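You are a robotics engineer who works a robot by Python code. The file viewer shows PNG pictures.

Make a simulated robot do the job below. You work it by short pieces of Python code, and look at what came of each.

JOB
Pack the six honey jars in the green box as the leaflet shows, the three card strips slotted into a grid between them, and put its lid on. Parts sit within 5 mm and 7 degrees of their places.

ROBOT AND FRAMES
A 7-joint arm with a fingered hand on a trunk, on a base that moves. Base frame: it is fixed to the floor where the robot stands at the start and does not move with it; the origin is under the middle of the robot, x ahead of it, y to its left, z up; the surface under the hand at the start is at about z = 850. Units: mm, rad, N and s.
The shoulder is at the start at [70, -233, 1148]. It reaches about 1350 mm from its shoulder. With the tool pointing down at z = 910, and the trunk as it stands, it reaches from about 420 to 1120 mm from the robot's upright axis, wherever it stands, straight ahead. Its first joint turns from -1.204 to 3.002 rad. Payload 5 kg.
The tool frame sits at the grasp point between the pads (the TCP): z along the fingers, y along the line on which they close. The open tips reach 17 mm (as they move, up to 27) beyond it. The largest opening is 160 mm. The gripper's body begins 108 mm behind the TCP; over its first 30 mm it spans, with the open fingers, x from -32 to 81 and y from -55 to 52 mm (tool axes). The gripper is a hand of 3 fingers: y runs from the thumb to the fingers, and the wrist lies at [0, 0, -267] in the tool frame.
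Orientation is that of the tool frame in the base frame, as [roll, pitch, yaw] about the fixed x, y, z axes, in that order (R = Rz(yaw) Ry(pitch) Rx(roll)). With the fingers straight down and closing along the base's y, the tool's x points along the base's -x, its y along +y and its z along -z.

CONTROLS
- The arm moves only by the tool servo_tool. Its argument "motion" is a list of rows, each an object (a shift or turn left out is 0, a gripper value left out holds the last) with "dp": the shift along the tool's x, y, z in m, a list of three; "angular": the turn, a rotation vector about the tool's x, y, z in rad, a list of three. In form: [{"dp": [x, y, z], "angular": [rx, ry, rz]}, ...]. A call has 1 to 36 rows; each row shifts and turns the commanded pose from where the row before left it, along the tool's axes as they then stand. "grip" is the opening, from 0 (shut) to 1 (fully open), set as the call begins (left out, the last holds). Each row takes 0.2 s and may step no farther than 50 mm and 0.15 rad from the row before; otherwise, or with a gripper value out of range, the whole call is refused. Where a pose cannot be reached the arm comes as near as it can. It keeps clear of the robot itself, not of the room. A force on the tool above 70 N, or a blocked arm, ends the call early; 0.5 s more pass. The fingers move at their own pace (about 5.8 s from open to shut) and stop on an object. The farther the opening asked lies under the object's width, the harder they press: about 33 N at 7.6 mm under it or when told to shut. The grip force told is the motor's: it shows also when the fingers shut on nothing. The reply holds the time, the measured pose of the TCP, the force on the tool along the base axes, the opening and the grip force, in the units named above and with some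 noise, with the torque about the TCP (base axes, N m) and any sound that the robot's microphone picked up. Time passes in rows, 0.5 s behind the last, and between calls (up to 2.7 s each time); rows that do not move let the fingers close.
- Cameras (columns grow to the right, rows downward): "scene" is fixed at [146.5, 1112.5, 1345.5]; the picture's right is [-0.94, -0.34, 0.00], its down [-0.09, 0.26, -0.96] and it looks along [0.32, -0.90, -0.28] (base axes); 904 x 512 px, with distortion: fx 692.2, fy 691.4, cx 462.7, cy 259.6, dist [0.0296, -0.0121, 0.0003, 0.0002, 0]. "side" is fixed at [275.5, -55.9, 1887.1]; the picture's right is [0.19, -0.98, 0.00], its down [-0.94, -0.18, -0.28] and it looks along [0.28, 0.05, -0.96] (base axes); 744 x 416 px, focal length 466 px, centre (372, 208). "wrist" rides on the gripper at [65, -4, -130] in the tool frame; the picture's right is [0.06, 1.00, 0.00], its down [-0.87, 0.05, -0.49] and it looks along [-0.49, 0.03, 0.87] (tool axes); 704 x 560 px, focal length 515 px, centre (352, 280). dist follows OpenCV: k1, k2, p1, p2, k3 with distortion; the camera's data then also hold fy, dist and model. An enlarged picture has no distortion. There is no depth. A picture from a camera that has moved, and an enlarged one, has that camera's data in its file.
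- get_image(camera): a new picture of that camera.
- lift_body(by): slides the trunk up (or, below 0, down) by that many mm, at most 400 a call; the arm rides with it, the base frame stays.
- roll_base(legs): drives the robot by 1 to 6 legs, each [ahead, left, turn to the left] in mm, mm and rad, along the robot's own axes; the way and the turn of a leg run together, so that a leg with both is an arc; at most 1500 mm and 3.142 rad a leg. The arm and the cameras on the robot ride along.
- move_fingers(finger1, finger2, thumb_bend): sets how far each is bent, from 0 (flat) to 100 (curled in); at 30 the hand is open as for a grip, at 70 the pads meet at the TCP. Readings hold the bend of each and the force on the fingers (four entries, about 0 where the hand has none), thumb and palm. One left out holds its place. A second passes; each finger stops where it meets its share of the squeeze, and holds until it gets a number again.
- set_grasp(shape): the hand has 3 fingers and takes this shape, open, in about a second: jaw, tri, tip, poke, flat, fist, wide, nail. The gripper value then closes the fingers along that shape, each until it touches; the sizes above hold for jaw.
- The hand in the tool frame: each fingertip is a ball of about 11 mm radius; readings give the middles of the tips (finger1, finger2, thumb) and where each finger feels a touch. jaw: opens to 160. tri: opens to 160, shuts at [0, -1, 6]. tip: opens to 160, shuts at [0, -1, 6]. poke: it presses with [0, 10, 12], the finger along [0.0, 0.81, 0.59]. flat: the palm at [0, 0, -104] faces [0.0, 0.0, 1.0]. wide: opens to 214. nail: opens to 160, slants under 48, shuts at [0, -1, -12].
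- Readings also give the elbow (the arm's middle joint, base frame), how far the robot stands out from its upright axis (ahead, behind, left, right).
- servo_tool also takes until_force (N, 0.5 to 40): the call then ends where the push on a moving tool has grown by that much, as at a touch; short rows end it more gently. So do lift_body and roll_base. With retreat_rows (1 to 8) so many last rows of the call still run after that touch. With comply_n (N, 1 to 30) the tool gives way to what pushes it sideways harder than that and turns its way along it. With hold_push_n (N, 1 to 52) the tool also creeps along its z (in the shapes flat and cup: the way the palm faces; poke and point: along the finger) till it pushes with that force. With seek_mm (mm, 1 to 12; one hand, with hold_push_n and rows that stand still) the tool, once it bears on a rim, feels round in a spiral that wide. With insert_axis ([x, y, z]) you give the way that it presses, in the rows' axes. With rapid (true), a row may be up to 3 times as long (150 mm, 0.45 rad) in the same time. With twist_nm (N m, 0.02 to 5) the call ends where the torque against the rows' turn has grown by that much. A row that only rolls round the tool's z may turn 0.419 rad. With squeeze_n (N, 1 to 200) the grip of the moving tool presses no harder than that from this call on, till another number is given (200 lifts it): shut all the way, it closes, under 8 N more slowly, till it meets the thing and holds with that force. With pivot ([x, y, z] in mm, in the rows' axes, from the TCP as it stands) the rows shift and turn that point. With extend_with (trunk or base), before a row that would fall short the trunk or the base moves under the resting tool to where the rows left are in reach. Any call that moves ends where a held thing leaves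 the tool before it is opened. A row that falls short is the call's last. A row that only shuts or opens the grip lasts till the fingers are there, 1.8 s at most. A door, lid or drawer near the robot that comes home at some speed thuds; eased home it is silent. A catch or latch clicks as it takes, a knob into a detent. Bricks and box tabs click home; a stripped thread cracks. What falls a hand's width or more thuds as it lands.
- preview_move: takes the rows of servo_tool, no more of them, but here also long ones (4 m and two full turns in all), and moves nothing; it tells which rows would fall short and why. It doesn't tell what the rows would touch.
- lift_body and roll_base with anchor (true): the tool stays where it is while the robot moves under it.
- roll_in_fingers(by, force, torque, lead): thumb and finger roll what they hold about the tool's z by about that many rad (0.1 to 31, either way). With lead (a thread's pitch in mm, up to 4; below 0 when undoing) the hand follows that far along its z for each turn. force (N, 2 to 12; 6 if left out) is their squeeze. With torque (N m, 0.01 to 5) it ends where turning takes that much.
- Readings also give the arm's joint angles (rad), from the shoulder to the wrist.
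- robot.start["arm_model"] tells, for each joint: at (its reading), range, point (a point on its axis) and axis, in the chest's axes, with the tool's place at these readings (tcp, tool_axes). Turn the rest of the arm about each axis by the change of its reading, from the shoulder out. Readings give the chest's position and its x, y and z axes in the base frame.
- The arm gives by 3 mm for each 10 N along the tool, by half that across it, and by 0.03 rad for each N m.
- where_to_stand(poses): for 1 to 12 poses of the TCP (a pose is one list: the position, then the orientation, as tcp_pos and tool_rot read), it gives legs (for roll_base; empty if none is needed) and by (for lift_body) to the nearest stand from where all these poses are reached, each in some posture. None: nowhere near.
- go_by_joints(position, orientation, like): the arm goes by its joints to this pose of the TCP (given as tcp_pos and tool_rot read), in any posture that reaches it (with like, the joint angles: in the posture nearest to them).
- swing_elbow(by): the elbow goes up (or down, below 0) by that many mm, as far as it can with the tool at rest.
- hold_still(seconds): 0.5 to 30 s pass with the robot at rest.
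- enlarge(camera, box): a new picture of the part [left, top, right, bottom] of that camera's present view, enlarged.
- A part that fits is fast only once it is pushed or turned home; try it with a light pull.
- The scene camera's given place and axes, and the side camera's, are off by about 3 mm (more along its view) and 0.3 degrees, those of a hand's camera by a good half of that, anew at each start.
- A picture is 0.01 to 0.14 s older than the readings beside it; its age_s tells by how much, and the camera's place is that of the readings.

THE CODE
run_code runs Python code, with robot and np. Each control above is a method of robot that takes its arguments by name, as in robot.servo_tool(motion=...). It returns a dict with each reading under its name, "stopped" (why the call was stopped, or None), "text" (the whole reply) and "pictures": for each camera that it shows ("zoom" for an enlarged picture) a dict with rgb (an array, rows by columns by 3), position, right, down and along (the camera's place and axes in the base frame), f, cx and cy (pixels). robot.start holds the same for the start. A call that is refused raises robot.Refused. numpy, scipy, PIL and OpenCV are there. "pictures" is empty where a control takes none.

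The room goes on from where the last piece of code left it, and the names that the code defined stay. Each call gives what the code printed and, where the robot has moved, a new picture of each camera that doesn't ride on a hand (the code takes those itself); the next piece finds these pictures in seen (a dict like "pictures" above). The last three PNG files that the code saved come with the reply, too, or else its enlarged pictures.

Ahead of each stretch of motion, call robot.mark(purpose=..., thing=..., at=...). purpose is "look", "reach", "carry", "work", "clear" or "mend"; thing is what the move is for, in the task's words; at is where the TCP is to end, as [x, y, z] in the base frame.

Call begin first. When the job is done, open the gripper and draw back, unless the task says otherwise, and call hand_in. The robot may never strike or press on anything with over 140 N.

Request:
begin()

```text
The code runs in /workdir/runs/start0.
t: 0.0
tcp_pos: [681.2, 135.0, 1105.8]
tool_rot: [3.141, -0.001, -3.141]
ft_force: [-0.7, 0.1, -0.6]
moment: [0.02, 0.02, 0.01]
width: 159.9
finger_force: 0.1
shape: jaw
bend: [30.0, 30.0, 30.0]
finger forces: [0.0, 0.0, 0.0, 0.0, 0.0, 0.1]
fingertips: [[16.1, 89.6, 7.4], [-14.7, 90.0, 7.2], [0.0, -92.9, 5.3]]
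joint angles: [2.192, 0.138, -1.728, 1.644, -1.461, 0.604, 1.491]
elbow: [531.8, -275.2, 1470.4]
trunk travel left (down, up): [-538.0, 402.0]
robot x, y, heading: [-0.8, -2.9, -0.001]
stands out: [736.0, 280.0, 280.0, 348.0]
chest position: [5.6, -1.5, 1147.1]
chest axes: [[1.0, 0.0, -0.0045], [0.0, 1.0, 0.0015], [0.0045, -0.0015, 1.0]]
at 0 s; pictures: scene, side
```

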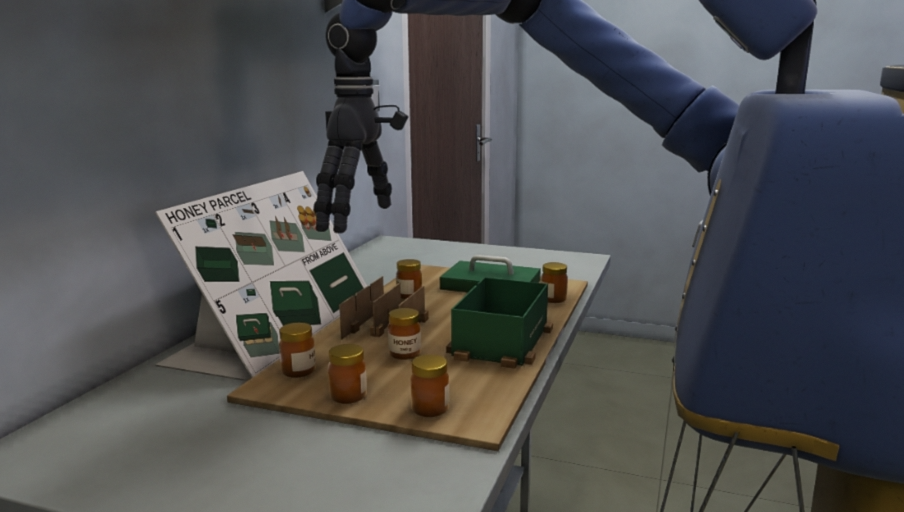

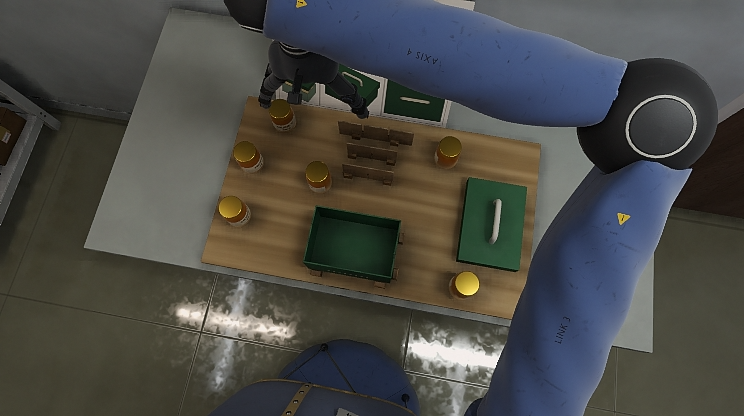

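```python
from PIL import Image
def save(p,name):
    Image.fromarray(np.asarray(p['rgb']).astype(np.uint8)).save(name)
r=robot.enlarge(camera='scene',box=[150,160,390,380]); pl=r['pictures']['zoom']; save(pl,'leaf.png')
print(r['text'])
print({k:v for k,v in pl.items() if k!='rgb'}, pl['rgb'].shape)
r=robot.get_image(camera='wrist'); pw0=r['pictures']['wrist']; save(pw0,'w0.png')
print({k:v for k,v in pw0.items() if k!='rgb'})
r=robot.enlarge(camera='side',box=[290,100,450,300]); ps=r['pictures']['zoom']; save(ps,'s0.png')
print(robot.start.keys()); print(robot.start['arm_model'])
```

```text
2.33 times; it has an f, cx and cy of its own
{'position': array([ 146.5, 1112.5, 1345.5]), 'right': array([-0.941 , -0.3383,  0.    ]), 'down': array([-0.0942,  0.2621, -0.9604]), 'along': array([ 0.3249, -0.9038, -0.2785]), 'f': 1613.7, 'cx': 899.2, 'cy': 232.2, 'age_s': 0.108} (513, 904, 3)
{'position': array([ 614.8,  132.5, 1237.3]), 'right': array([-0.0622,  0.9981,  0.0013]), 'down': array([0.8688, 0.0535, 0.4922]), 'along': array([ 0.4912,  0.0318, -0.8705]), 'f': 515.0, 'cx': 352.0, 'cy': 280.0, 'age_s': 0.051}
dict_keys(['stopped', 'text', 't', 'tcp_pos', 'tool_rot', 'ft_force', 'moment', 'width', 'finger_force', 'shape', 'bend', 'finger forces', 'fingertips', 'joint angles', 'elbow', 'trunk travel left (down, up)', 'robot x, y, heading', 'stands out', 'chest position', 'chest axes', 'pictures', 'arm_model'])
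{'at': [2.19196, 0.1384, -1.72823, 1.64427, -1.46067, 0.60441, 1.49051], 'range': [[-1.15192, 2.96706], [-0.40143, 2.56563], [-2.56563, 2.56563], [0.03491, 2.51327], [-1.46608, 1.46608], [-2.00713, 2.00713], [-3.00197, 3.00197]], 'point': [[64.8, -143.5, 1.1], [64.8, -231.4, 1.2], [200.1, -254.5, 98.9], [523.3, -271.5, 325.2], [614.6, 144.1, 308.2], [668.6, 139.6, 231.1], [669.0, 139.5, 176.1]], 'axis': [[0.0, -1.0, 0.0015], [0.5856, -0.0013, -0.8106], [0.8029, -0.137, 0.5802], [-0.5608, 0.1565, 0.813], [0.8155, -0.0648, 0.5751], [0.0802, 0.9968, -0.0014], [0.0081, -0.0021, -1.0]], 'slides': [False, False, False, False, False, False, False], 'tcp': [670.7, 139.1, -35.6], 'tool_axes': [[-1.0, -0.0001, -0.0081], [-0.0001, 1.0, -0.0021], [0.0081, -0.0021, -1.0]]}
at 0 s; pictures: leaf.png, w0.png, s0.png
```

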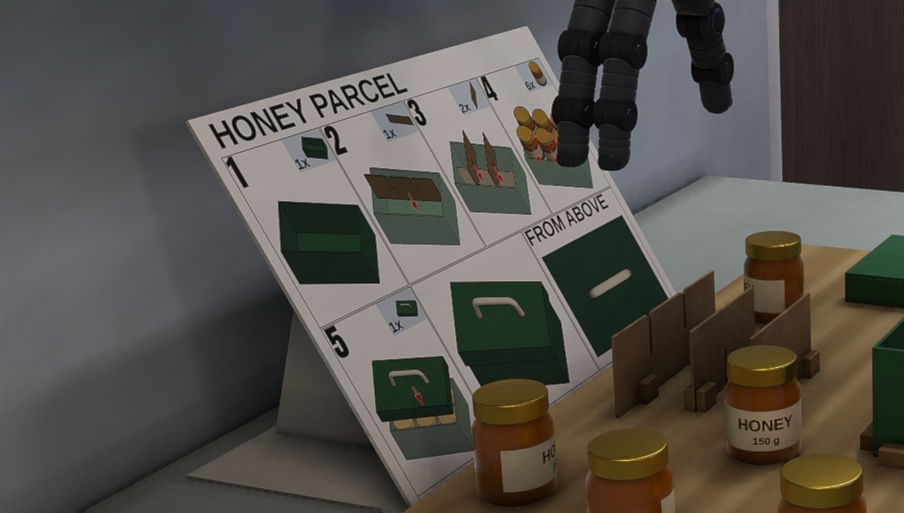

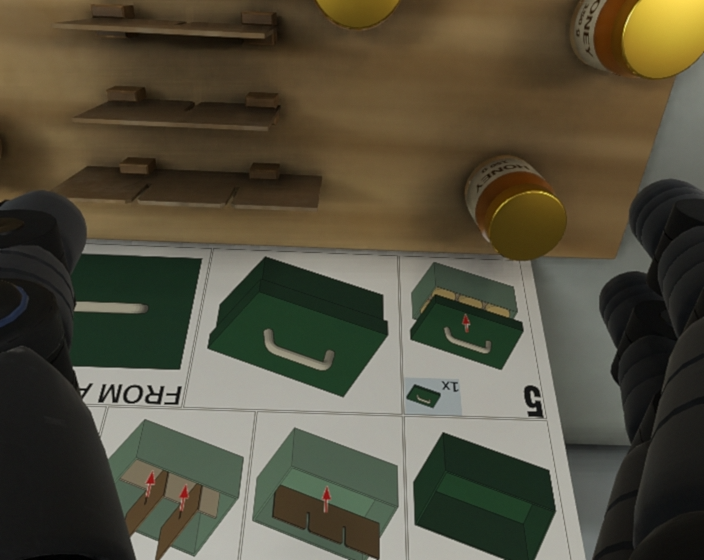

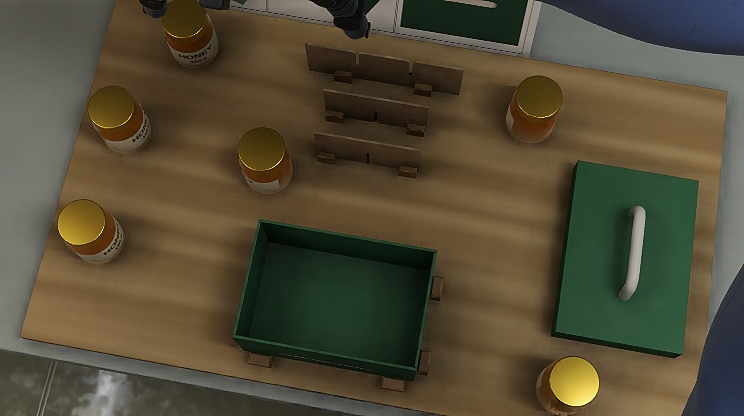

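```python
def zoom(cam,box,name=None):
    r=robot.enlarge(camera=cam,box=box); p=r['pictures']['zoom']
    if name: save(p,name)
    return p
z1=zoom('scene',[215,180,335,280],'a.png')
z2=zoom('scene',[325,255,445,345],'b.png')
z3=zoom('scene',[425,245,585,375],'c.png')
for z in (z1,z2,z3): print({k:v for k,v in z.items() if k!='rgb'})
```

```text
{'position': array([ 146.5, 1112.5, 1345.5]), 'right': array([-0.941 , -0.3383,  0.    ]), 'down': array([-0.0942,  0.2621, -0.9604]), 'along': array([ 0.3249, -0.9038, -0.2785]), 'f': 3551.2, 'cx': 1412.4, 'cy': 408.2, 'age_s': 0.108}
{'position': array([ 146.5, 1112.5, 1345.5]), 'right': array([-0.941 , -0.3383,  0.    ]), 'down': array([-0.0942,  0.2621, -0.9604]), 'along': array([ 0.3249, -0.9038, -0.2785]), 'f': 3941.9, 'cx': 894.0, 'cy': 26.0, 'age_s': 0.108}
{'position': array([ 146.5, 1112.5, 1345.5]), 'right': array([-0.941 , -0.3383,  0.    ]), 'down': array([-0.0942,  0.2621, -0.9604]), 'along': array([ 0.3249, -0.9038, -0.2785]), 'f': 2728.7, 'cx': 285.4, 'cy': 57.7, 'age_s': 0.108}
at 0 s; pictures: a.png, b.png, c.png
```

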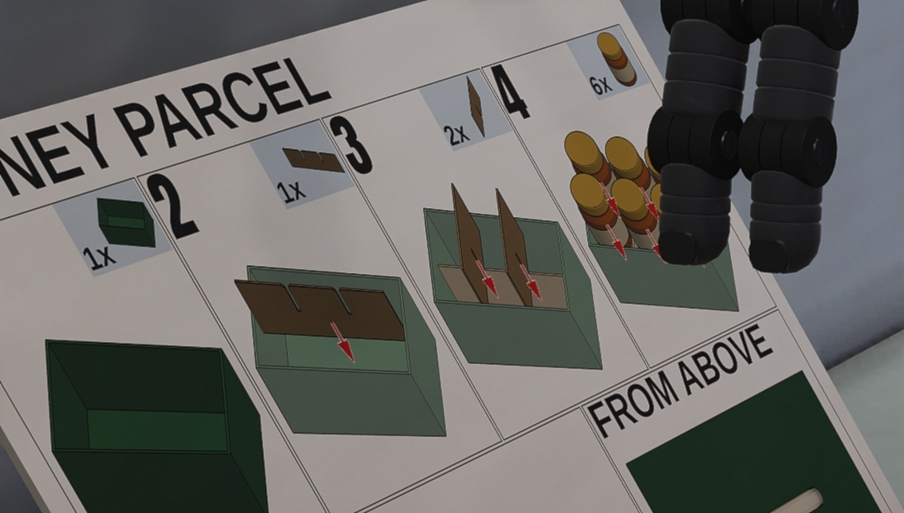

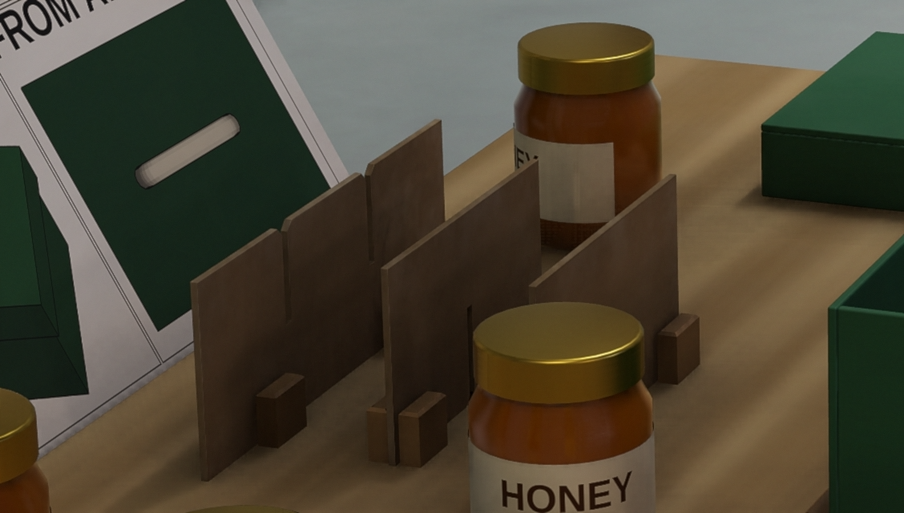

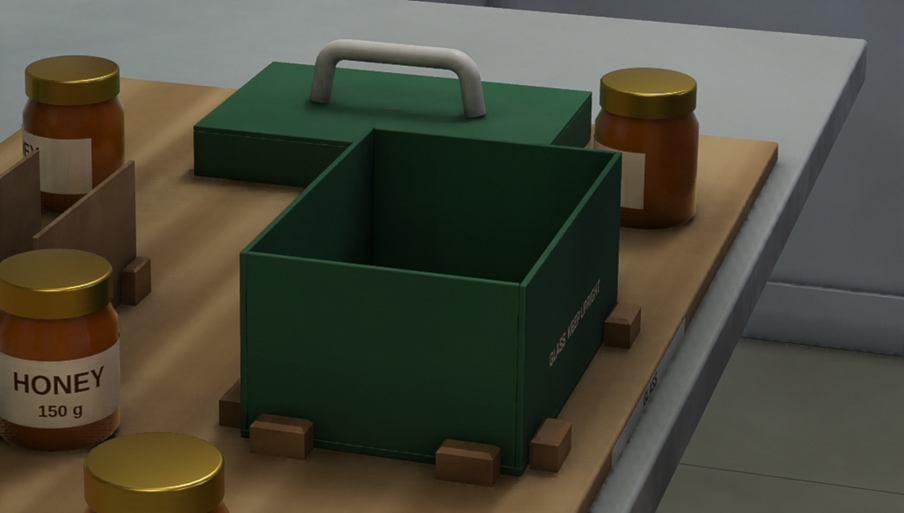

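```python
z4=zoom('side',[320,112,430,192],'a.png')
z5=zoom('side',[290,198,420,296],'b.png')
z6=zoom('side',[430,168,550,304],'c.png')
for z in (z4,z5,z6): print({k:v for k,v in z.items() if k!='rgb'})
```

```text
{'position': array([ 275.5,  -55.9, 1887.1]), 'right': array([ 0.1926, -0.9813,  0.    ]), 'down': array([-0.9413, -0.1847, -0.2824]), 'along': array([ 0.2771,  0.0544, -0.9593]), 'f': 2422.5, 'cx': 356.4, 'cy': 499.2, 'age_s': 0.092}
{'position': array([ 275.5,  -55.9, 1887.1]), 'right': array([ 0.1926, -0.9813,  0.    ]), 'down': array([-0.9413, -0.1847, -0.2824]), 'along': array([ 0.2771,  0.0544, -0.9593]), 'f': 1977.5, 'cx': 444.2, 'cy': 42.4, 'age_s': 0.092}
{'position': array([ 275.5,  -55.9, 1887.1]), 'right': array([ 0.1926, -0.9813,  0.    ]), 'down': array([-0.9413, -0.1847, -0.2824]), 'along': array([ 0.2771,  0.0544, -0.9593]), 'f': 1425.0, 'cx': 11.1, 'cy': 122.4, 'age_s': 0.092}
at 0 s; pictures: a.png, b.png, c.png
```

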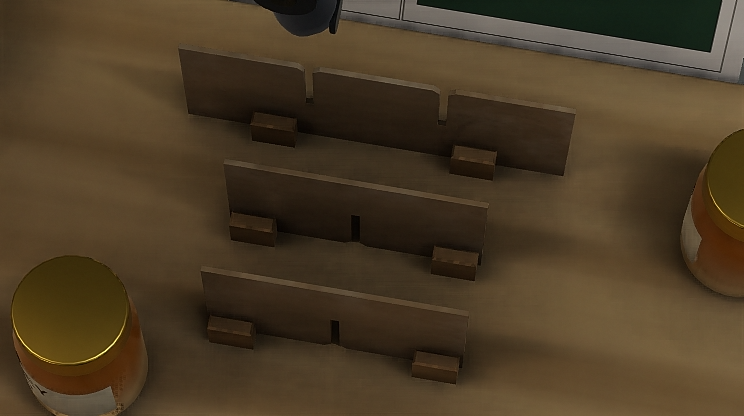

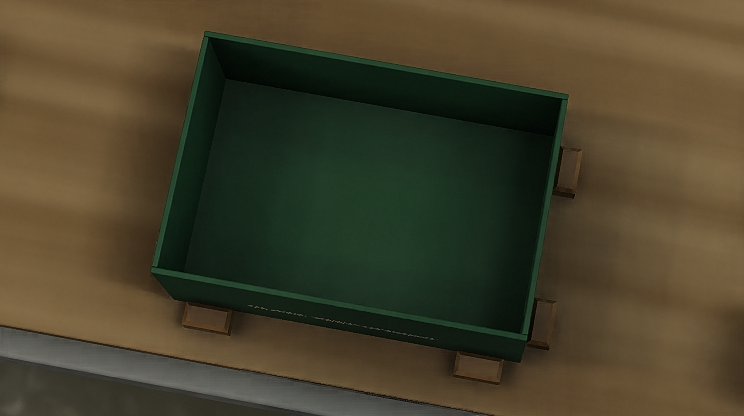

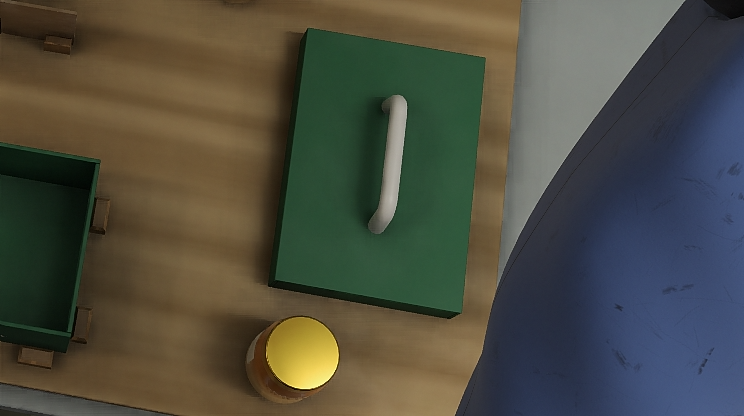

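```python
np.set_printoptions(precision=2,suppress=True,linewidth=160)
def ray(p,uv):
    d=np.array(p['along'])+np.array(p['right'])*(uv[0]-p['cx'])/p['f']+np.array(p['down'])*(uv[1]-p['cy'])/p.get('fy',p['f'])
    return np.array(p['position'],float),d/np.linalg.norm(d)
def tri(*obs):
    A=np.zeros((3,3));b=np.zeros(3);rs=[]
    for p,uv in obs:
        o,d=ray(p,uv);M=np.eye(3)-np.outer(d,d);A+=M;b+=M@o;rs.append((o,M))
    X=np.linalg.solve(A,b)
    return X,[round(float(np.linalg.norm(M@(X-o))),1) for o,M in rs]
def onz(p,uv,z):
    o,d=ray(p,uv);return o+d*(z-o[2])/d[2]
def proj(p,X):
    v=np.array(X,float)-p['position'];z=v@p['along']
    return np.stack([p['cx']+p['f']*(v@p['right'])/z,p['cy']+p['f']*(v@p['down'])/z],-1)
B=[]
for a,b in [((241,252),(204,31)),((526,287),(151,272)),((622,152),(528,340)),((371,128),(569,94))]:
    X,e=tri((z3,a),(z5,b));B.append(X);print('box',X,e)
B=np.array(B);print([np.linalg.norm(B[i]-B[(i+1)%4]) for i in range(4)],B.mean(0))
print('long', tri((z2,(194,282)),(z4,(179,46))), tri((z2,(438,120)),(z4,(575,111))))
print('long bottom', tri((z2,(208,480)),(z4,(189,114))))
print('long w', tri((z2,(194,282)),(z4,(179,46)),(pw0,(319,208))))
print('s1', tri((z2,(386,268)),(z4,(225,162))), tri((z2,(535,160)),(z4,(489,205))))
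print('s2', tri((z2,(533,287)),(z4,(202,269))), tri((z2,(673,175)),(z4,(469,313))))
print('s1w', tri((z2,(386,268)),(z4,(225,162)),(pw0,(267,129))), tri((z2,(535,160)),(z4,(489,205)),(pw0,(73,121))))
print('s2w', tri((z2,(533,287)),(z4,(202,269)),(pw0,(263,37))), tri((z2,(673,175)),(z4,(469,313)),(pw0,(54,27))))
print('lid', tri((z3,(194,126)),(z6,(307,28))), tri((z3,(273,62)),(z6,(485,58))), tri((z3,(591,92)),(z6,(462,312))))
print('lid bottom', tri((z3,(195,176)),(z6,(300,41))))
print('board', tri((z3,(778,143)),(z3,(778,143)),(z6,(470,400))))
```

```text
box [526.77 114.12 952.13] [1.7, 1.7]
box [405.1  112.03 951.45] [1.7, 1.7]
box [407.84 -70.17 952.01] [1.7, 1.7]
box [529.67 -68.29 951.38] [2.0, 2.0]
[np.float64(121.68664992575029), np.float64(182.21686280428239), np.float64(121.84138272699147), np.float64(182.44032395744958)] [467.34  21.92 951.74]
long (array([735.69, 112.65, 933.74]), [1.5, 1.5]) (array([738.11, -61.12, 933.95]), [1.6, 1.6])
long bottom (array([734.56, 112.43, 868.32]), [1.5, 1.5])
long w (array([735.01, 115.84, 934.43]), [2.4, 3.3, 3.9])
s1 (array([685.89,  81.7 , 933.88]), [1.6, 1.6]) (array([688.06, -32.55, 933.66]), [1.7, 1.7])
s2 (array([636.18,  81.13, 933.49]), [1.6, 1.6]) (array([638.08, -33.  , 933.8 ]), [1.8, 1.8])
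s1w (array([686.57,  84.4 , 933.91]), [3.3, 2.4, 4.2]) (array([689.36, -29.61, 932.13]), [4.2, 2.6, 5.4])
s2w (array([637.51,  83.38, 932.99]), [3.6, 1.7, 4.3]) (array([639.72, -30.16, 931.75]), [4.7, 2.5, 5.8])
lid (array([ 672.96, -200.51,  897.52]), [1.7, 1.7]) (array([ 675.01, -331.75,  897.44]), [1.6, 1.6]) (array([ 484.99, -334.75,  897.54]), [1.7, 1.7])
lid bottom (array([ 672.99, -200.94,  868.77]), [1.8, 1.8])
board (array([ 397.07, -356.28,  873.16]), [17.0, 17.0, 34.0])
at 0 s; pictures: none, as the robot has not moved
```

```python
zh=zoom('scene',[300,90,420,240],'a.png')
zj=zoom('scene',[270,300,460,420],'b.png')
zj2=zoom('side',[200,40,380,240],'c.png')
```

```text
at 0 s; pictures: a.png, b.png, c.png
```

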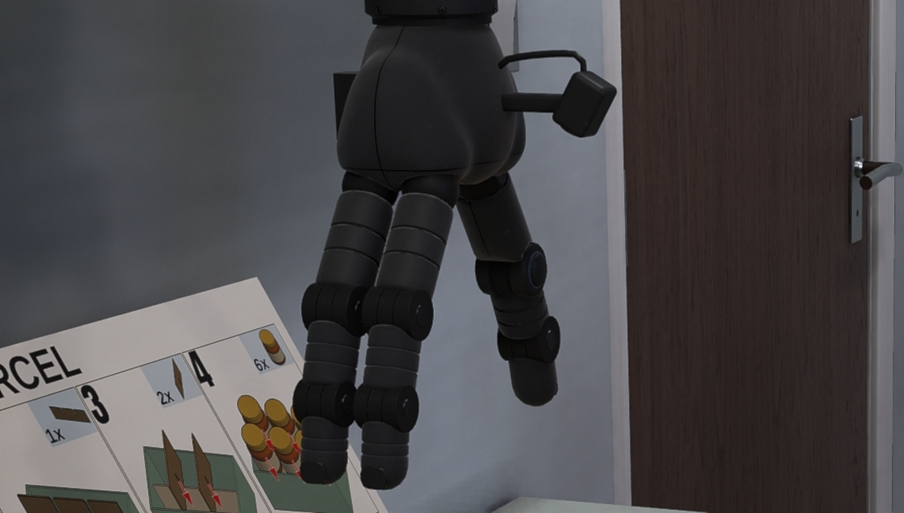

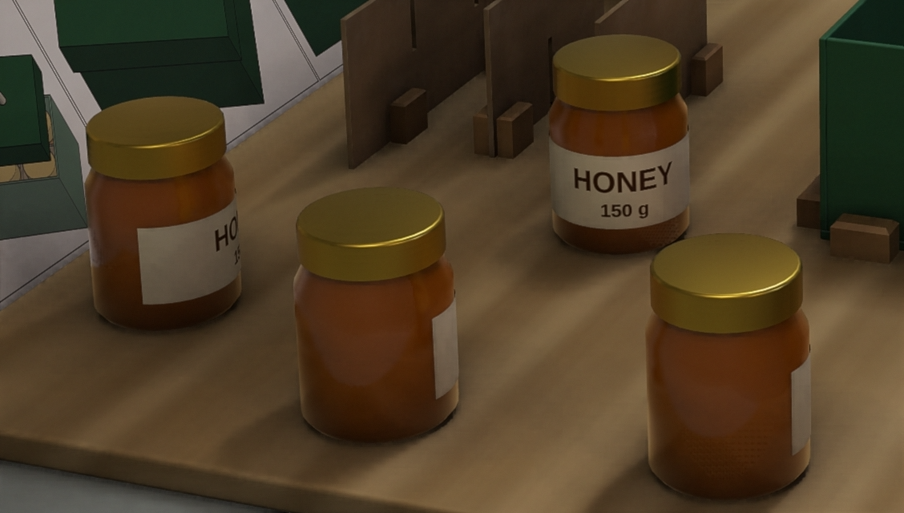

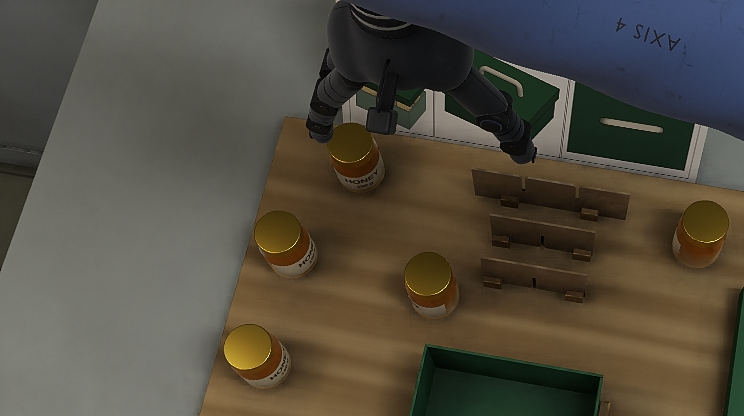

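```python
from scipy.spatial.transform import Rotation as Rot
for nm,a,b in [('A',(155,120),(350,142)),('B',(370,214),(278,231)),('C',(727,262),(248,347)),('D',(617,56),(428,273))]:
    X,e=tri((zj,a),(zj2,b));print(nm,X,e)
print('E',tri((z2,(586,41)),(zj2,(705,221))))
print('F',tri((z3,(648,80)),(z6,(303,353))))
X,_=tri((zj,(727,262)),(zj2,(248,347)))
dep=(X-zj['position'])@zj['along']
print('cap d',(803-651)*dep/zj['f'],'body d',(811-646)*(dep+12)/zj['f'])
for z in (X[2],X[2]-13,X[2]-14,868): 
    th=np.linspace(0,2*np.pi,100)
    for rr in (23,24,26):
        P=np.c_[X[0]+rr*np.cos(th),X[1]+rr*np.sin(th),np.full(100,z)];q=proj(zj,P);print(round(z,1),rr,q.min(0),q.max(0))
s=robot.start
R0=Rot.from_euler('xyz',s['tool_rot']).as_matrix();p0=np.array(s['tcp_pos'])
tips=p0+np.array(s['fingertips'])@R0.T
print(tips);print(proj(zh,tips));print(proj(zj2,tips))
w1=zoom('wrist',[40,0,340,230],'a.png')
w2=zoom('wrist',[440,0,704,270],'b.png')
zt=zoom('side',[255,70,380,140],'c.png');print(proj(zt,tips))
```

```text
A [737.43 247.64 940.45] [1.7, 1.7]
B [621.39 296.49 940.27] [1.7, 1.7]
C [492.07 292.33 940.52] [1.5, 1.5]
D [605.36 130.32 940.71] [1.9, 1.9]
E (array([ 718.99, -144.1 ,  941.44]), [1.7, 1.7])
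F (array([ 428.58, -222.1 ,  941.9 ]), [1.4, 1.4])
cap d 49.62763141151201 body d 54.54108660912379
940.5 23 [651.97 231.59] [793.01 290.65]
940.5 24 [648.9  230.36] [796.07 292.  ]
940.5 26 [642.74 227.92] [802.2 294.7]
927.5 23 [652.78 267.36] [793.29 327.87]
927.5 24 [649.72 266.1 ] [796.34 329.24]
927.5 26 [643.59 263.6 ] [802.45 332.01]
926.5 23 [652.85 270.1 ] [793.31 330.72]
926.5 24 [649.78 268.84] [796.36 332.1 ]
926.5 26 [643.65 266.33] [802.46 334.87]
868 23 [656.42 427.87] [794.56 494.69]
868 24 [653.41 426.49] [797.56 496.21]
868 26 [647.38 423.72] [803.56 499.27]
[[ 665.04  224.59 1098.47]
 [ 695.84  225.01 1098.64]
 [ 681.25   42.1  1100.44]]
[[375.61 478.76]
 [313.78 473.02]
 [526.55 392.56]]
[[322.06 133.76]
 [330.17 104.03]
 [522.58 151.82]]
[[ 65.8  204.01]
 [ 88.97 119.07]
 [638.71 255.61]]
at 0 s; pictures: a.png, b.png, c.png
```

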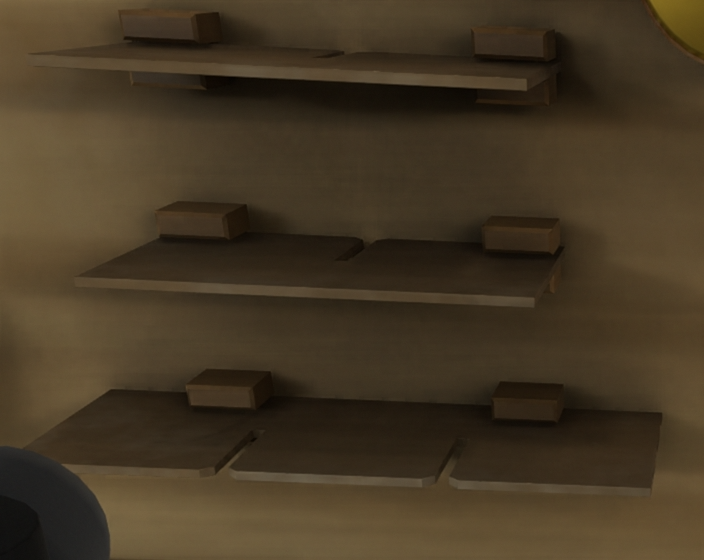

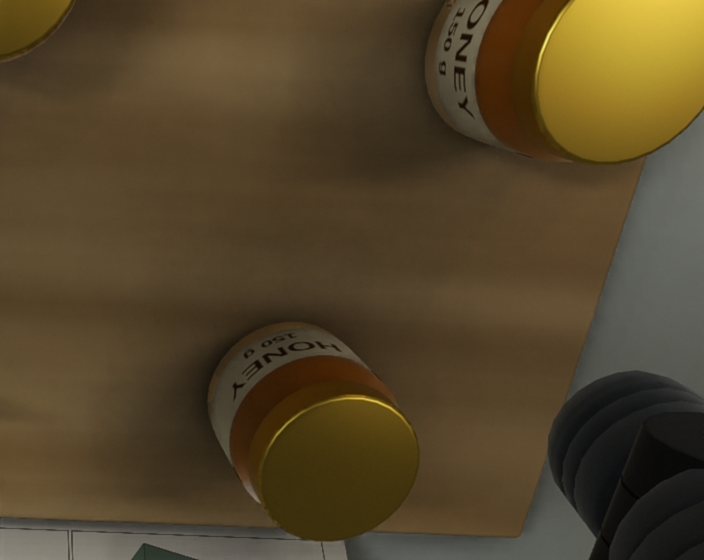

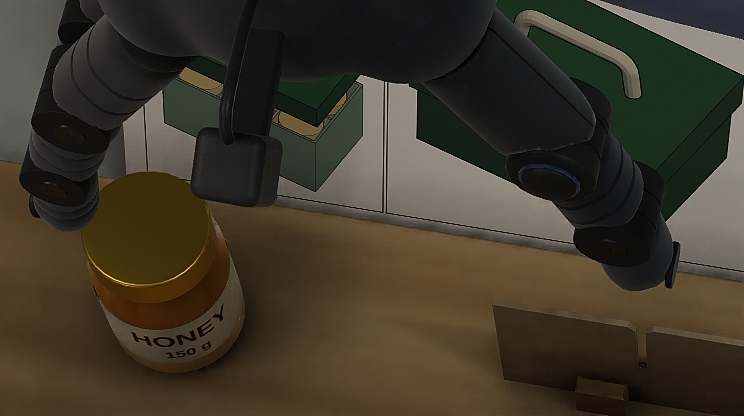

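```python
from scipy.optimize import least_squares
import cv2
OBS=[] # (cam, pic, point name, uv, sigma px)
def ob(cam,p,d,sig=1.5):
    for k,uv in d.items(): OBS.append((cam,{a:b for a,b in p.items() if a!='rgb'},k,np.array(uv,float),sig))
KNOWN={'f1':tips[0],'f2':tips[1],'th':tips[2]}
ob('scene',zh,{'f1':(384,465.5),'f2':(323,461),'th':(534,383)},2)
ob('side',zt,{'f1':(66,199),'th':(637,256)},3)
ob('scene',z3,{'b0':(241,252),'b1':(526,287),'b2':(622,152),'b3':(371,128),'l0':(194,126),'l1':(273,62),'l2':(591,92),'F':(648,80)})
ob('side',z5,{'b0':(204,31),'b1':(151,272),'b2':(528,340),'b3':(569,94)})
ob('side',z6,{'l0':(307,28),'l1':(485,58),'l2':(462,312),'F':(303,353)})
ob('scene',z2,{'Lp':(194,282),'Lm':(438,120),'Lpb':(208,480),'s1p':(386,268),'s1m':(535,160),'s2p':(533,287),'s2m':(673,175),'E':(586,41)})
ob('side',z4,{'Lp':(179,46),'Lm':(575,111),'Lpb':(189,114),'Lmb':(564,175),'s1p':(225,162),'s1m':(489,205),'s2p':(202,269),'s2m':(469,313)})
ob('wrist',w1,{'Lp':(651,491),'Lpb':(661,412),'Lmb':(111,390),'s1p':(535,302),'s1m':(76,282),'s2p':(526,84),'s2m':(31,60)})
ob('scene',zj,{'A':(155,120),'B':(370,214),'C':(727,262),'D':(617,56)})
ob('side',zj2,{'A':(350,142),'B':(278,231),'C':(248,347),'D':(428,273),'E':(705,221),'bc':(286,117)})
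ob('wrist',w2,{'A':(338,468),'bc':(522,536)},2)
CAL={c:np.zeros(6) for c in ('scene','side','wrist')}
def cor(p,cam,c=None):
    c=CAL[cam] if c is None else c
    Rm=np.c_[p['right'],p['down'],p['along']]
    R2=Rm@Rot.from_rotvec(c[3:]).as_matrix()
    q=dict(p);q['position']=np.array(p['position'])+Rm@c[:3];q['right'],q['down'],q['along']=R2.T
    return q
PT={}
LEVEL=[['b0','b1','b2','b3'],['Lp','Lm','s1p','s1m','s2p','s2m'],list('ABCDEF'),['Lpb','Lmb','bc'],['l0','l1','l2']]
def BA(verbose=True):
    names=sorted({o[2] for o in OBS}-set(KNOWN))
    for n in names:
        if n not in PT: PT[n]=tri(*[(cor(o[1],o[0]),o[3]) for o in OBS if o[2]==n])[0]
    cams=list(CAL)
    x0=np.r_[np.concatenate([CAL[c] for c in cams]),np.concatenate([PT[n] for n in names])]
    def res(x):
        C={c:x[6*i:6*i+6] for i,c in enumerate(cams)}
        P=dict(KNOWN);P.update({n:x[18+3*i:21+3*i] for i,n in enumerate(names)})
        r=[(proj(cor(o[1],o[0],C[o[0]]),P[o[2]])-o[3])/o[4] for o in OBS]
        for c in cams:
            k=0.6 if c=='wrist' else 1
            r.append(C[c]/(k*np.array([2.5,2.5,4,.004,.004,.004])))
        for L in LEVEL:
            zz=np.array([P[n][2] for n in L if n in P]);r.append((zz-zz.mean())/0.3)
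        return np.concatenate(r)
    sol=least_squares(res,x0,x_scale='jac')
    x=sol.x;cov=np.linalg.inv(sol.jac.T@sol.jac);sd=np.sqrt(np.diag(cov))
    for i,c in enumerate(cams): CAL[c]=x[6*i:6*i+6];print(c,CAL[c][:3],np.degrees(CAL[c][3:]))
    for i,n in enumerate(names):
        PT[n]=x[18+3*i:21+3*i]
        if verbose: print(n,PT[n],sd[18+3*i:21+3*i])
    rr=sol.fun[:2*len(OBS)].reshape(-1,2)
    print('rms',np.sqrt((rr**2).mean()),[(o[0],o[2],np.round(r*o[4],1).tolist()) for o,r in zip(OBS,rr) if np.abs(r).max()>1.5])
BA()
```

```text
scene [-0.63  3.55 -1.37] [-0.09 -0.17  0.02]
side [ 0.86 -0.46  1.41] [-0.07 -0.05 -0.13]
wrist [-2.91 -0.06 -2.09] [ 0.02 -0.12  0.  ]
A [739.46 250.13 934.38] [0.85 0.9  0.84]
B [623.26 298.91 934.41] [0.97 1.25 0.85]
C [493.86 294.03 934.46] [0.93 1.31 0.85]
D [607.65 131.93 934.41] [0.94 1.34 0.86]
E [ 722.92 -143.7   934.4 ] [1.13 1.73 0.86]
F [ 431.73 -223.31  934.45] [1.19 1.67 0.87]
Lm [741.93 -60.23 927.12] [0.91 1.11 0.87]
Lmb [741.21 -61.21 861.77] [0.92 1.11 1.13]
Lp [738.84 114.57 927.2 ] [0.75 0.78 0.85]
Lpb [737.75 114.1  861.72] [0.81 0.84 1.06]
b0 [529.18 115.26 945.37] [0.84 0.97 0.9 ]
b1 [406.92 112.9  945.27] [0.97 1.04 0.91]
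b2 [410.25 -70.32 945.28] [1.04 1.22 0.93]
b3 [532.48 -67.87 945.19] [0.93 1.17 0.92]
bc [793.02 357.65 861.75] [1.25 1.36 1.14]
l0 [ 677.12 -200.83  889.9 ] [1.21 1.7  1.26]
l1 [ 679.57 -332.73  889.86] [1.35 2.03 1.27]
l2 [ 488.63 -336.4   889.87] [1.29 2.03 1.27]
s1m [691.51 -31.71 927.08] [0.76 0.97 0.86]
s1p [689.18  83.54 927.21] [0.71 0.79 0.85]
s2m [641.19 -31.95 927.11] [0.73 0.97 0.86]
s2p [639.11  82.59 927.1 ] [0.69 0.78 0.85]
rms 0.3306802454081648 []
at 0 s; pictures: none, as the robot has not moved
```

```python
w3=zoom('wrist',[125,150,245,246],'a.png')
z7=zoom('scene',[440,270,560,370],'b.png')
w4=zoom('wrist',[160,10,300,140],'c.png')
print(w3['f'],w4['f'],z7['f'])
```

```text
3004.0 2218.3 3548.3
at 0 s; pictures: a.png, b.png, c.png
```

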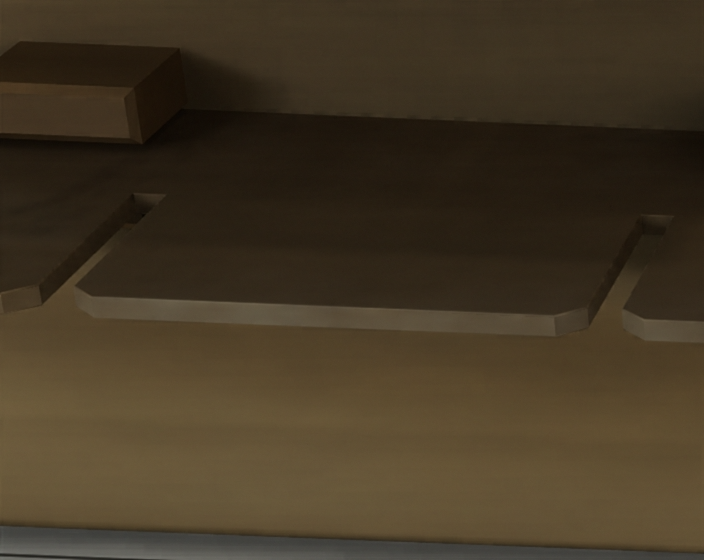

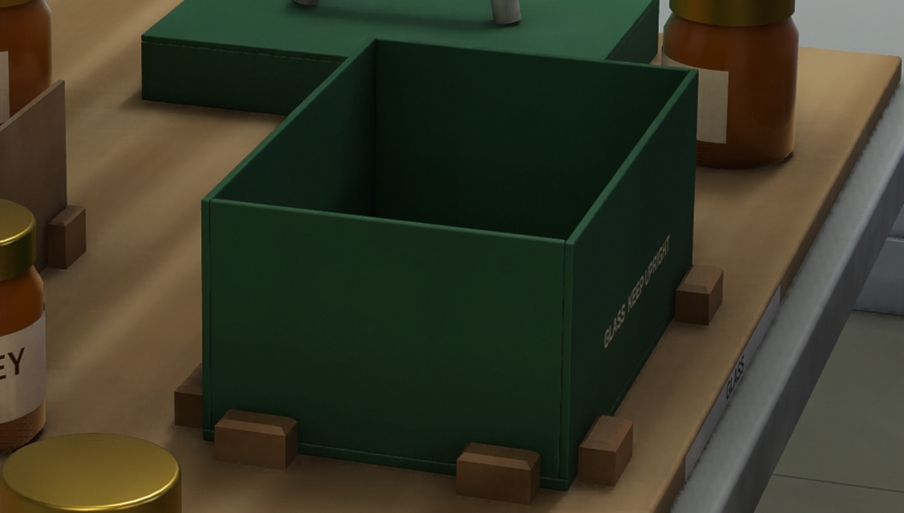

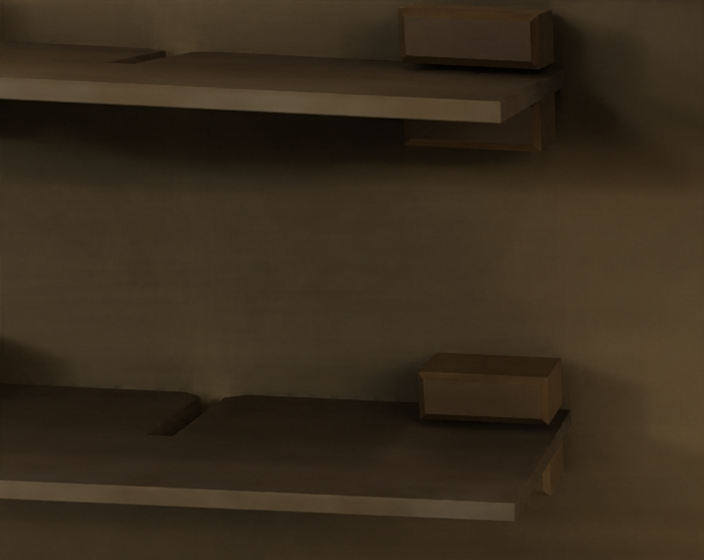

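```python
c3=cor(w3,'wrist');c4=cor(w4,'wrist')
for uv in [(555,316),(555,335),(95,297),(95,317),(647,320),(647,340),(2,292)]: print(uv,onz(c3,uv,927.1))
def onplane(p,uv,P0,n):
    o,d=ray(p,uv);return o+d*((np.array(P0)-o)@n)/(d@n)
TH=np.radians(1.05);ex=np.array([np.cos(TH),np.sin(TH),0]);ey=np.array([-np.sin(TH),np.cos(TH),0]);ez=np.array([0,0,1.])
P0=onz(c3,(555,316),927.1)
for uv in [(588,308),(624,310),(40,285),(76,287),(640,215),(675,216),(132,193),(166,195)]: print(uv,onplane(c3,uv,P0,ex))
print([onz(c4,uv,927.1) for uv in [(501,100),(501,122),(515,502),(515,521)]])
c7=cor(z7,'scene')
print([onplane(c7,uv,PT['b0'],ey) for uv in [(202,201),(211,203),(564,243),(573,246),(566,480),(566,490)]])
c5=cor(z5,'side');print([onz(c5,uv,945.3) for uv in [(209,37),(158,267),(523,333),(562,99)]])

# ---- motion helpers
STATE={'r':robot.start}
def pose(r=None):
    r=r or STATE['r'];return np.array(r['tcp_pos'],float),Rot.from_euler('xyz',r['tool_rot']).as_matrix()
def Rdown(a):
    # tool z down; tool x (camera side) points along heading a (deg) in the base plane
    a=np.radians(a);x=np.array([np.cos(a),np.sin(a),0]);z=np.array([0,0,-1.]);return np.c_[x,np.cross(z,x),z]
def rows_from(ps,Rs,p,R):
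    rows=[]
    for q,Q in zip(ps,Rs):
        rows.append({'dp':(R.T@(q-p)/1000).tolist(),'angular':Rot.from_matrix(R.T@Q).as_rotvec().tolist()});p,R=q,Q
    return rows
p,R=pose()
Lc=(PT['Lp']+PT['Lm'])/2;BC=(PT['b0']+PT['b1']+PT['b2']+PT['b3'])/4
print(Lc,BC)
for a in (-88.95,91.05):
    ps=[Lc+[0,0,60],Lc+[0,0,-10],Lc+[0,0,100],BC+[0,0,80],BC+[0,0,-25]]
    print(a,robot.preview_move(motion=rows_from(ps,[Rdown(a)]*5,p,R))['text'])
```

```text
(555, 316) [739.24  51.97 927.1 ]
(555, 335) [741.48  51.82 927.1 ]
(95, 297) [740.12   1.69 927.1 ]
(95, 317) [742.47   1.37 927.1 ]
(647, 320) [739.09  62.06 927.1 ]
(647, 340) [741.45  61.94 927.1 ]
(2, 292) [740.16  -8.41 927.1 ]
(588, 308) [739.19  54.99 924.32]
(624, 310) [739.12  59.   924.49]
(40, 285) [740.3   -5.42 924.07]
(76, 287) [740.22  -1.41 924.24]
(640, 215) [739.2   54.62 893.52]
(675, 216) [739.12  58.78 893.36]
(132, 193) [740.31  -5.97 893.13]
(166, 195) [740.23  -1.86 893.34]
[array([637.88,  82.9 , 927.1 ]), array([640.43,  82.85, 927.1 ]), array([688.16,  83.72, 927.1 ]), array([690.76,  83.67, 927.1 ])]
[array([529.37, 115.26, 945.18]), array([526.31, 115.2 , 944.86]), array([409.97, 113.07, 945.53]), array([407.09, 113.02, 944.89]), array([407.45, 113.03, 865.74]), array([407.37, 113.02, 862.31])]
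[array([526.72, 112.37, 945.3 ]), array([409.85, 110.16, 945.3 ]), array([412.9 , -67.38, 945.3 ]), array([529.58, -65.05, 945.3 ])]
[740.38  27.17 927.16] [469.71  22.49 945.28]
-88.95 every row is in reach
fingertips at the last pose, as now bent (base frame): [[378.0, 8.0, 914.0], [378.0, 38.0, 914.0], [560.0, 26.0, 916.0]]
91.05 would fall short: row 4, 5 (row 4: joint 5, 7 at its end (1 is at the shoulder); short by 225.0 mm and 0.0 rad; another posture of the arm reaches the last pose; with extend_with the robot looks for a place from which the rows are in reach)
fingertips at the last pose, as now bent (base frame): [[558.0, 41.0, 914.0], [558.0, 11.0, 914.0], [376.0, 23.0, 916.0]]
at 0 s; pictures: scene, side
```

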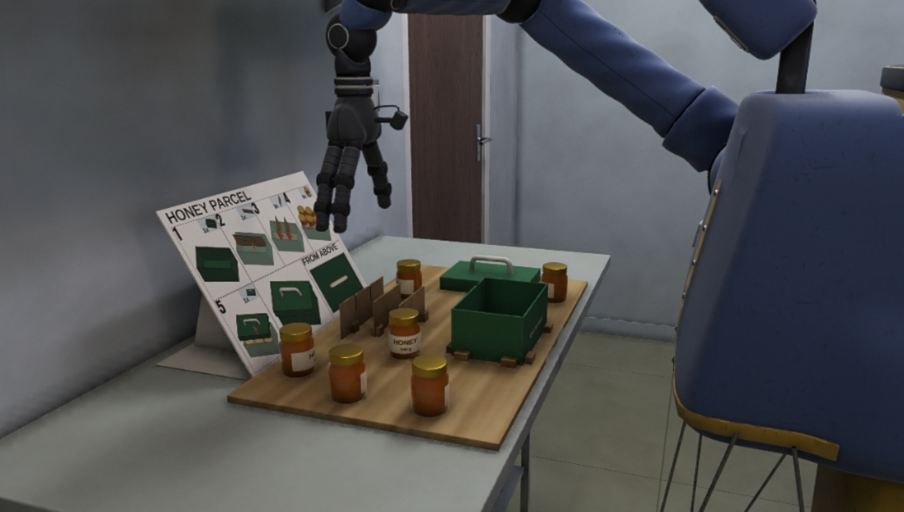

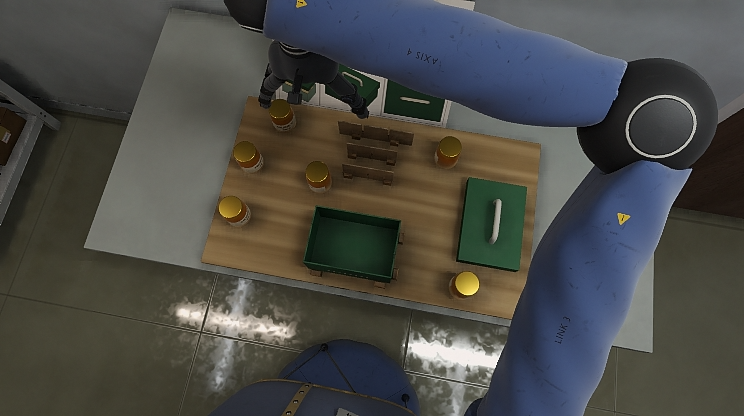

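```python
from scipy.spatial.transform import Slerp
from scipy.ndimage import gaussian_filter1d
def brief(r):
    p,R=pose(r)
    print('t',r['t'],'stop',r['stopped'],'p',p,'head %.2f'%np.degrees(np.arctan2(R[1,0],R[0,0])),'zaxis',np.round(R[:,2],4).tolist(),'F',r['ft_force'],'M',r.get('moment'),'w',r['width'],'ff',r['finger_force'])
    print('   tips',r['fingertips'],'forces',r['finger forces'],'q',r['joint angles'])
    for l in r['text'].split('\n'):
        if any(k in l.lower() for k in ('sound','touch','thud','click','heard')): print('   ',l)
def path(pts,R0,R1,n,blend=12,rot=(0,1),ease=True):
    pts=np.array(pts,float);seg=np.linalg.norm(np.diff(pts,axis=0),axis=1);s=np.r_[0,np.cumsum(seg)]
    L=max(s[-1],1e-6);m=600;ss=np.linspace(0,L,m)
    P=np.stack([np.interp(ss,s,pts[:,k]) for k in range(3)],1)
    if len(pts)>2 and blend>0:
        E=np.r_[2*P[0]-P[:0:-1],P,2*P[-1]-P[-2::-1]]
        P=gaussian_filter1d(E,blend/L*m,axis=0)[m-1:2*m-1]
    t=np.arange(1,n+1)/n;u=(1-np.cos(np.pi*t))/2 if ease else t
    ps=np.stack([np.interp(u*L,ss,P[:,k]) for k in range(3)],1)
    v=np.clip((u-rot[0])/(rot[1]-rot[0]),0,1)
    Rs=Slerp([0,1],Rot.from_matrix([R0,R1]))(v).as_matrix()
    return ps,Rs
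CMD={'p':pose()[0],'R':pose()[1]}
def go(pts,R1=None,n=None,speed=160,still=0,blend=12,rot=(0,1),ease=True,frm=None,**kw):
    p,R=(CMD['p'],CMD['R']) if frm=='cmd' else pose()
    R1=R if R1 is None else R1
    pts=[p]+[np.array(q,float) for q in pts]
    L=sum(np.linalg.norm(b-a) for a,b in zip(pts,pts[1:]))
    n=n or max(2,int(np.ceil(L/speed/0.2)))
    while True:
        ps,Rs=path(pts,R,R1,n,blend,rot,ease);rows=rows_from(ps,Rs,p,R)
        if max(np.linalg.norm(x['dp']) for x in rows)<0.049 and max(np.linalg.norm(x['angular']) for x in rows)<0.147: break
        n+=1
    rows+=[{'dp':[0,0,0]}]*still
    assert len(rows)<=36,len(rows)
    r=robot.servo_tool(motion=rows,**kw);STATE['r']=r;CMD['p'],CMD['R']=pts[-1],R1
    brief(r);return r
def stay(n=1,**kw):
    r=robot.servo_tool(motion=[{'dp':[0,0,0]}]*n,**kw);STATE['r']=r;brief(r);return r
def wr(name='w.png'):
    p=robot.get_image(camera='wrist')['pictures']['wrist']
    if name: save(p,name)
    return p
RL=Rdown(-88.95)
robot.mark(purpose='reach',thing='long card strip',at=[740.6,27,917])
r=go([[740.6,27,1010],[740.6,27,962]],RL,n=22,grip=22/160,rot=(0,0.9),blend=20)
print(r['text'])
pw1=wr()
zh2=zoom('scene',[290,170,450,345],'a.png')
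```

```text
t 5.5 stop None p [739.7  28.6 963.9] head -89.09 zaxis [0.0007, -0.004, -1.0] F [-0.3, -0.1, 0.5] M [-0.02, 0.02, -0.02] w 21.8 ff 0.1
   tips [[14.8, 21.1, 6.8], [-15.2, 20.7, 7.1], [0.5, -22.9, 5.3]] forces [0.0, 0.1, 0.0, 0.0, 0.0, 0.1] q [2.225, 0.223, -2.124, 1.772, -1.068, 0.541, -0.077]
t: 5.5
tcp_pos: [739.7, 28.6, 963.9]
tool_rot: [-3.141, -0.004, -1.555]
ft_force: [-0.3, -0.1, 0.5]
moment: [-0.02, 0.02, -0.02]
width: 21.8
finger_force: 0.1
shape: jaw
bend: [64.0, 64.0, 64.0]
finger forces: [0.0, 0.1, 0.0, 0.0, 0.0, 0.1]
fingertips: [[14.8, 21.1, 6.8], [-15.2, 20.7, 7.1], [0.5, -22.9, 5.3]]
joint angles: [2.225, 0.223, -2.124, 1.772, -1.068, 0.541, -0.077]
elbow: [521.7, -327.2, 1470.2]
joints allow a turn about the tool's z of: [3.142, -3.142]
trunk travel left (down, up): [-538.0, 402.0]
robot x, y, heading: [-0.8, -2.9, -0.001]
stands out: [816.0, 280.0, 280.0, 414.0]
chest position: [4.0, -2.2, 1147.6]
chest axes: [[1.0, 0.0, -0.0046], [0.0, 1.0, 0.0021], [0.0046, -0.0021, 1.0]]
at 5 s; pictures: scene, side, w.png, a.png
```

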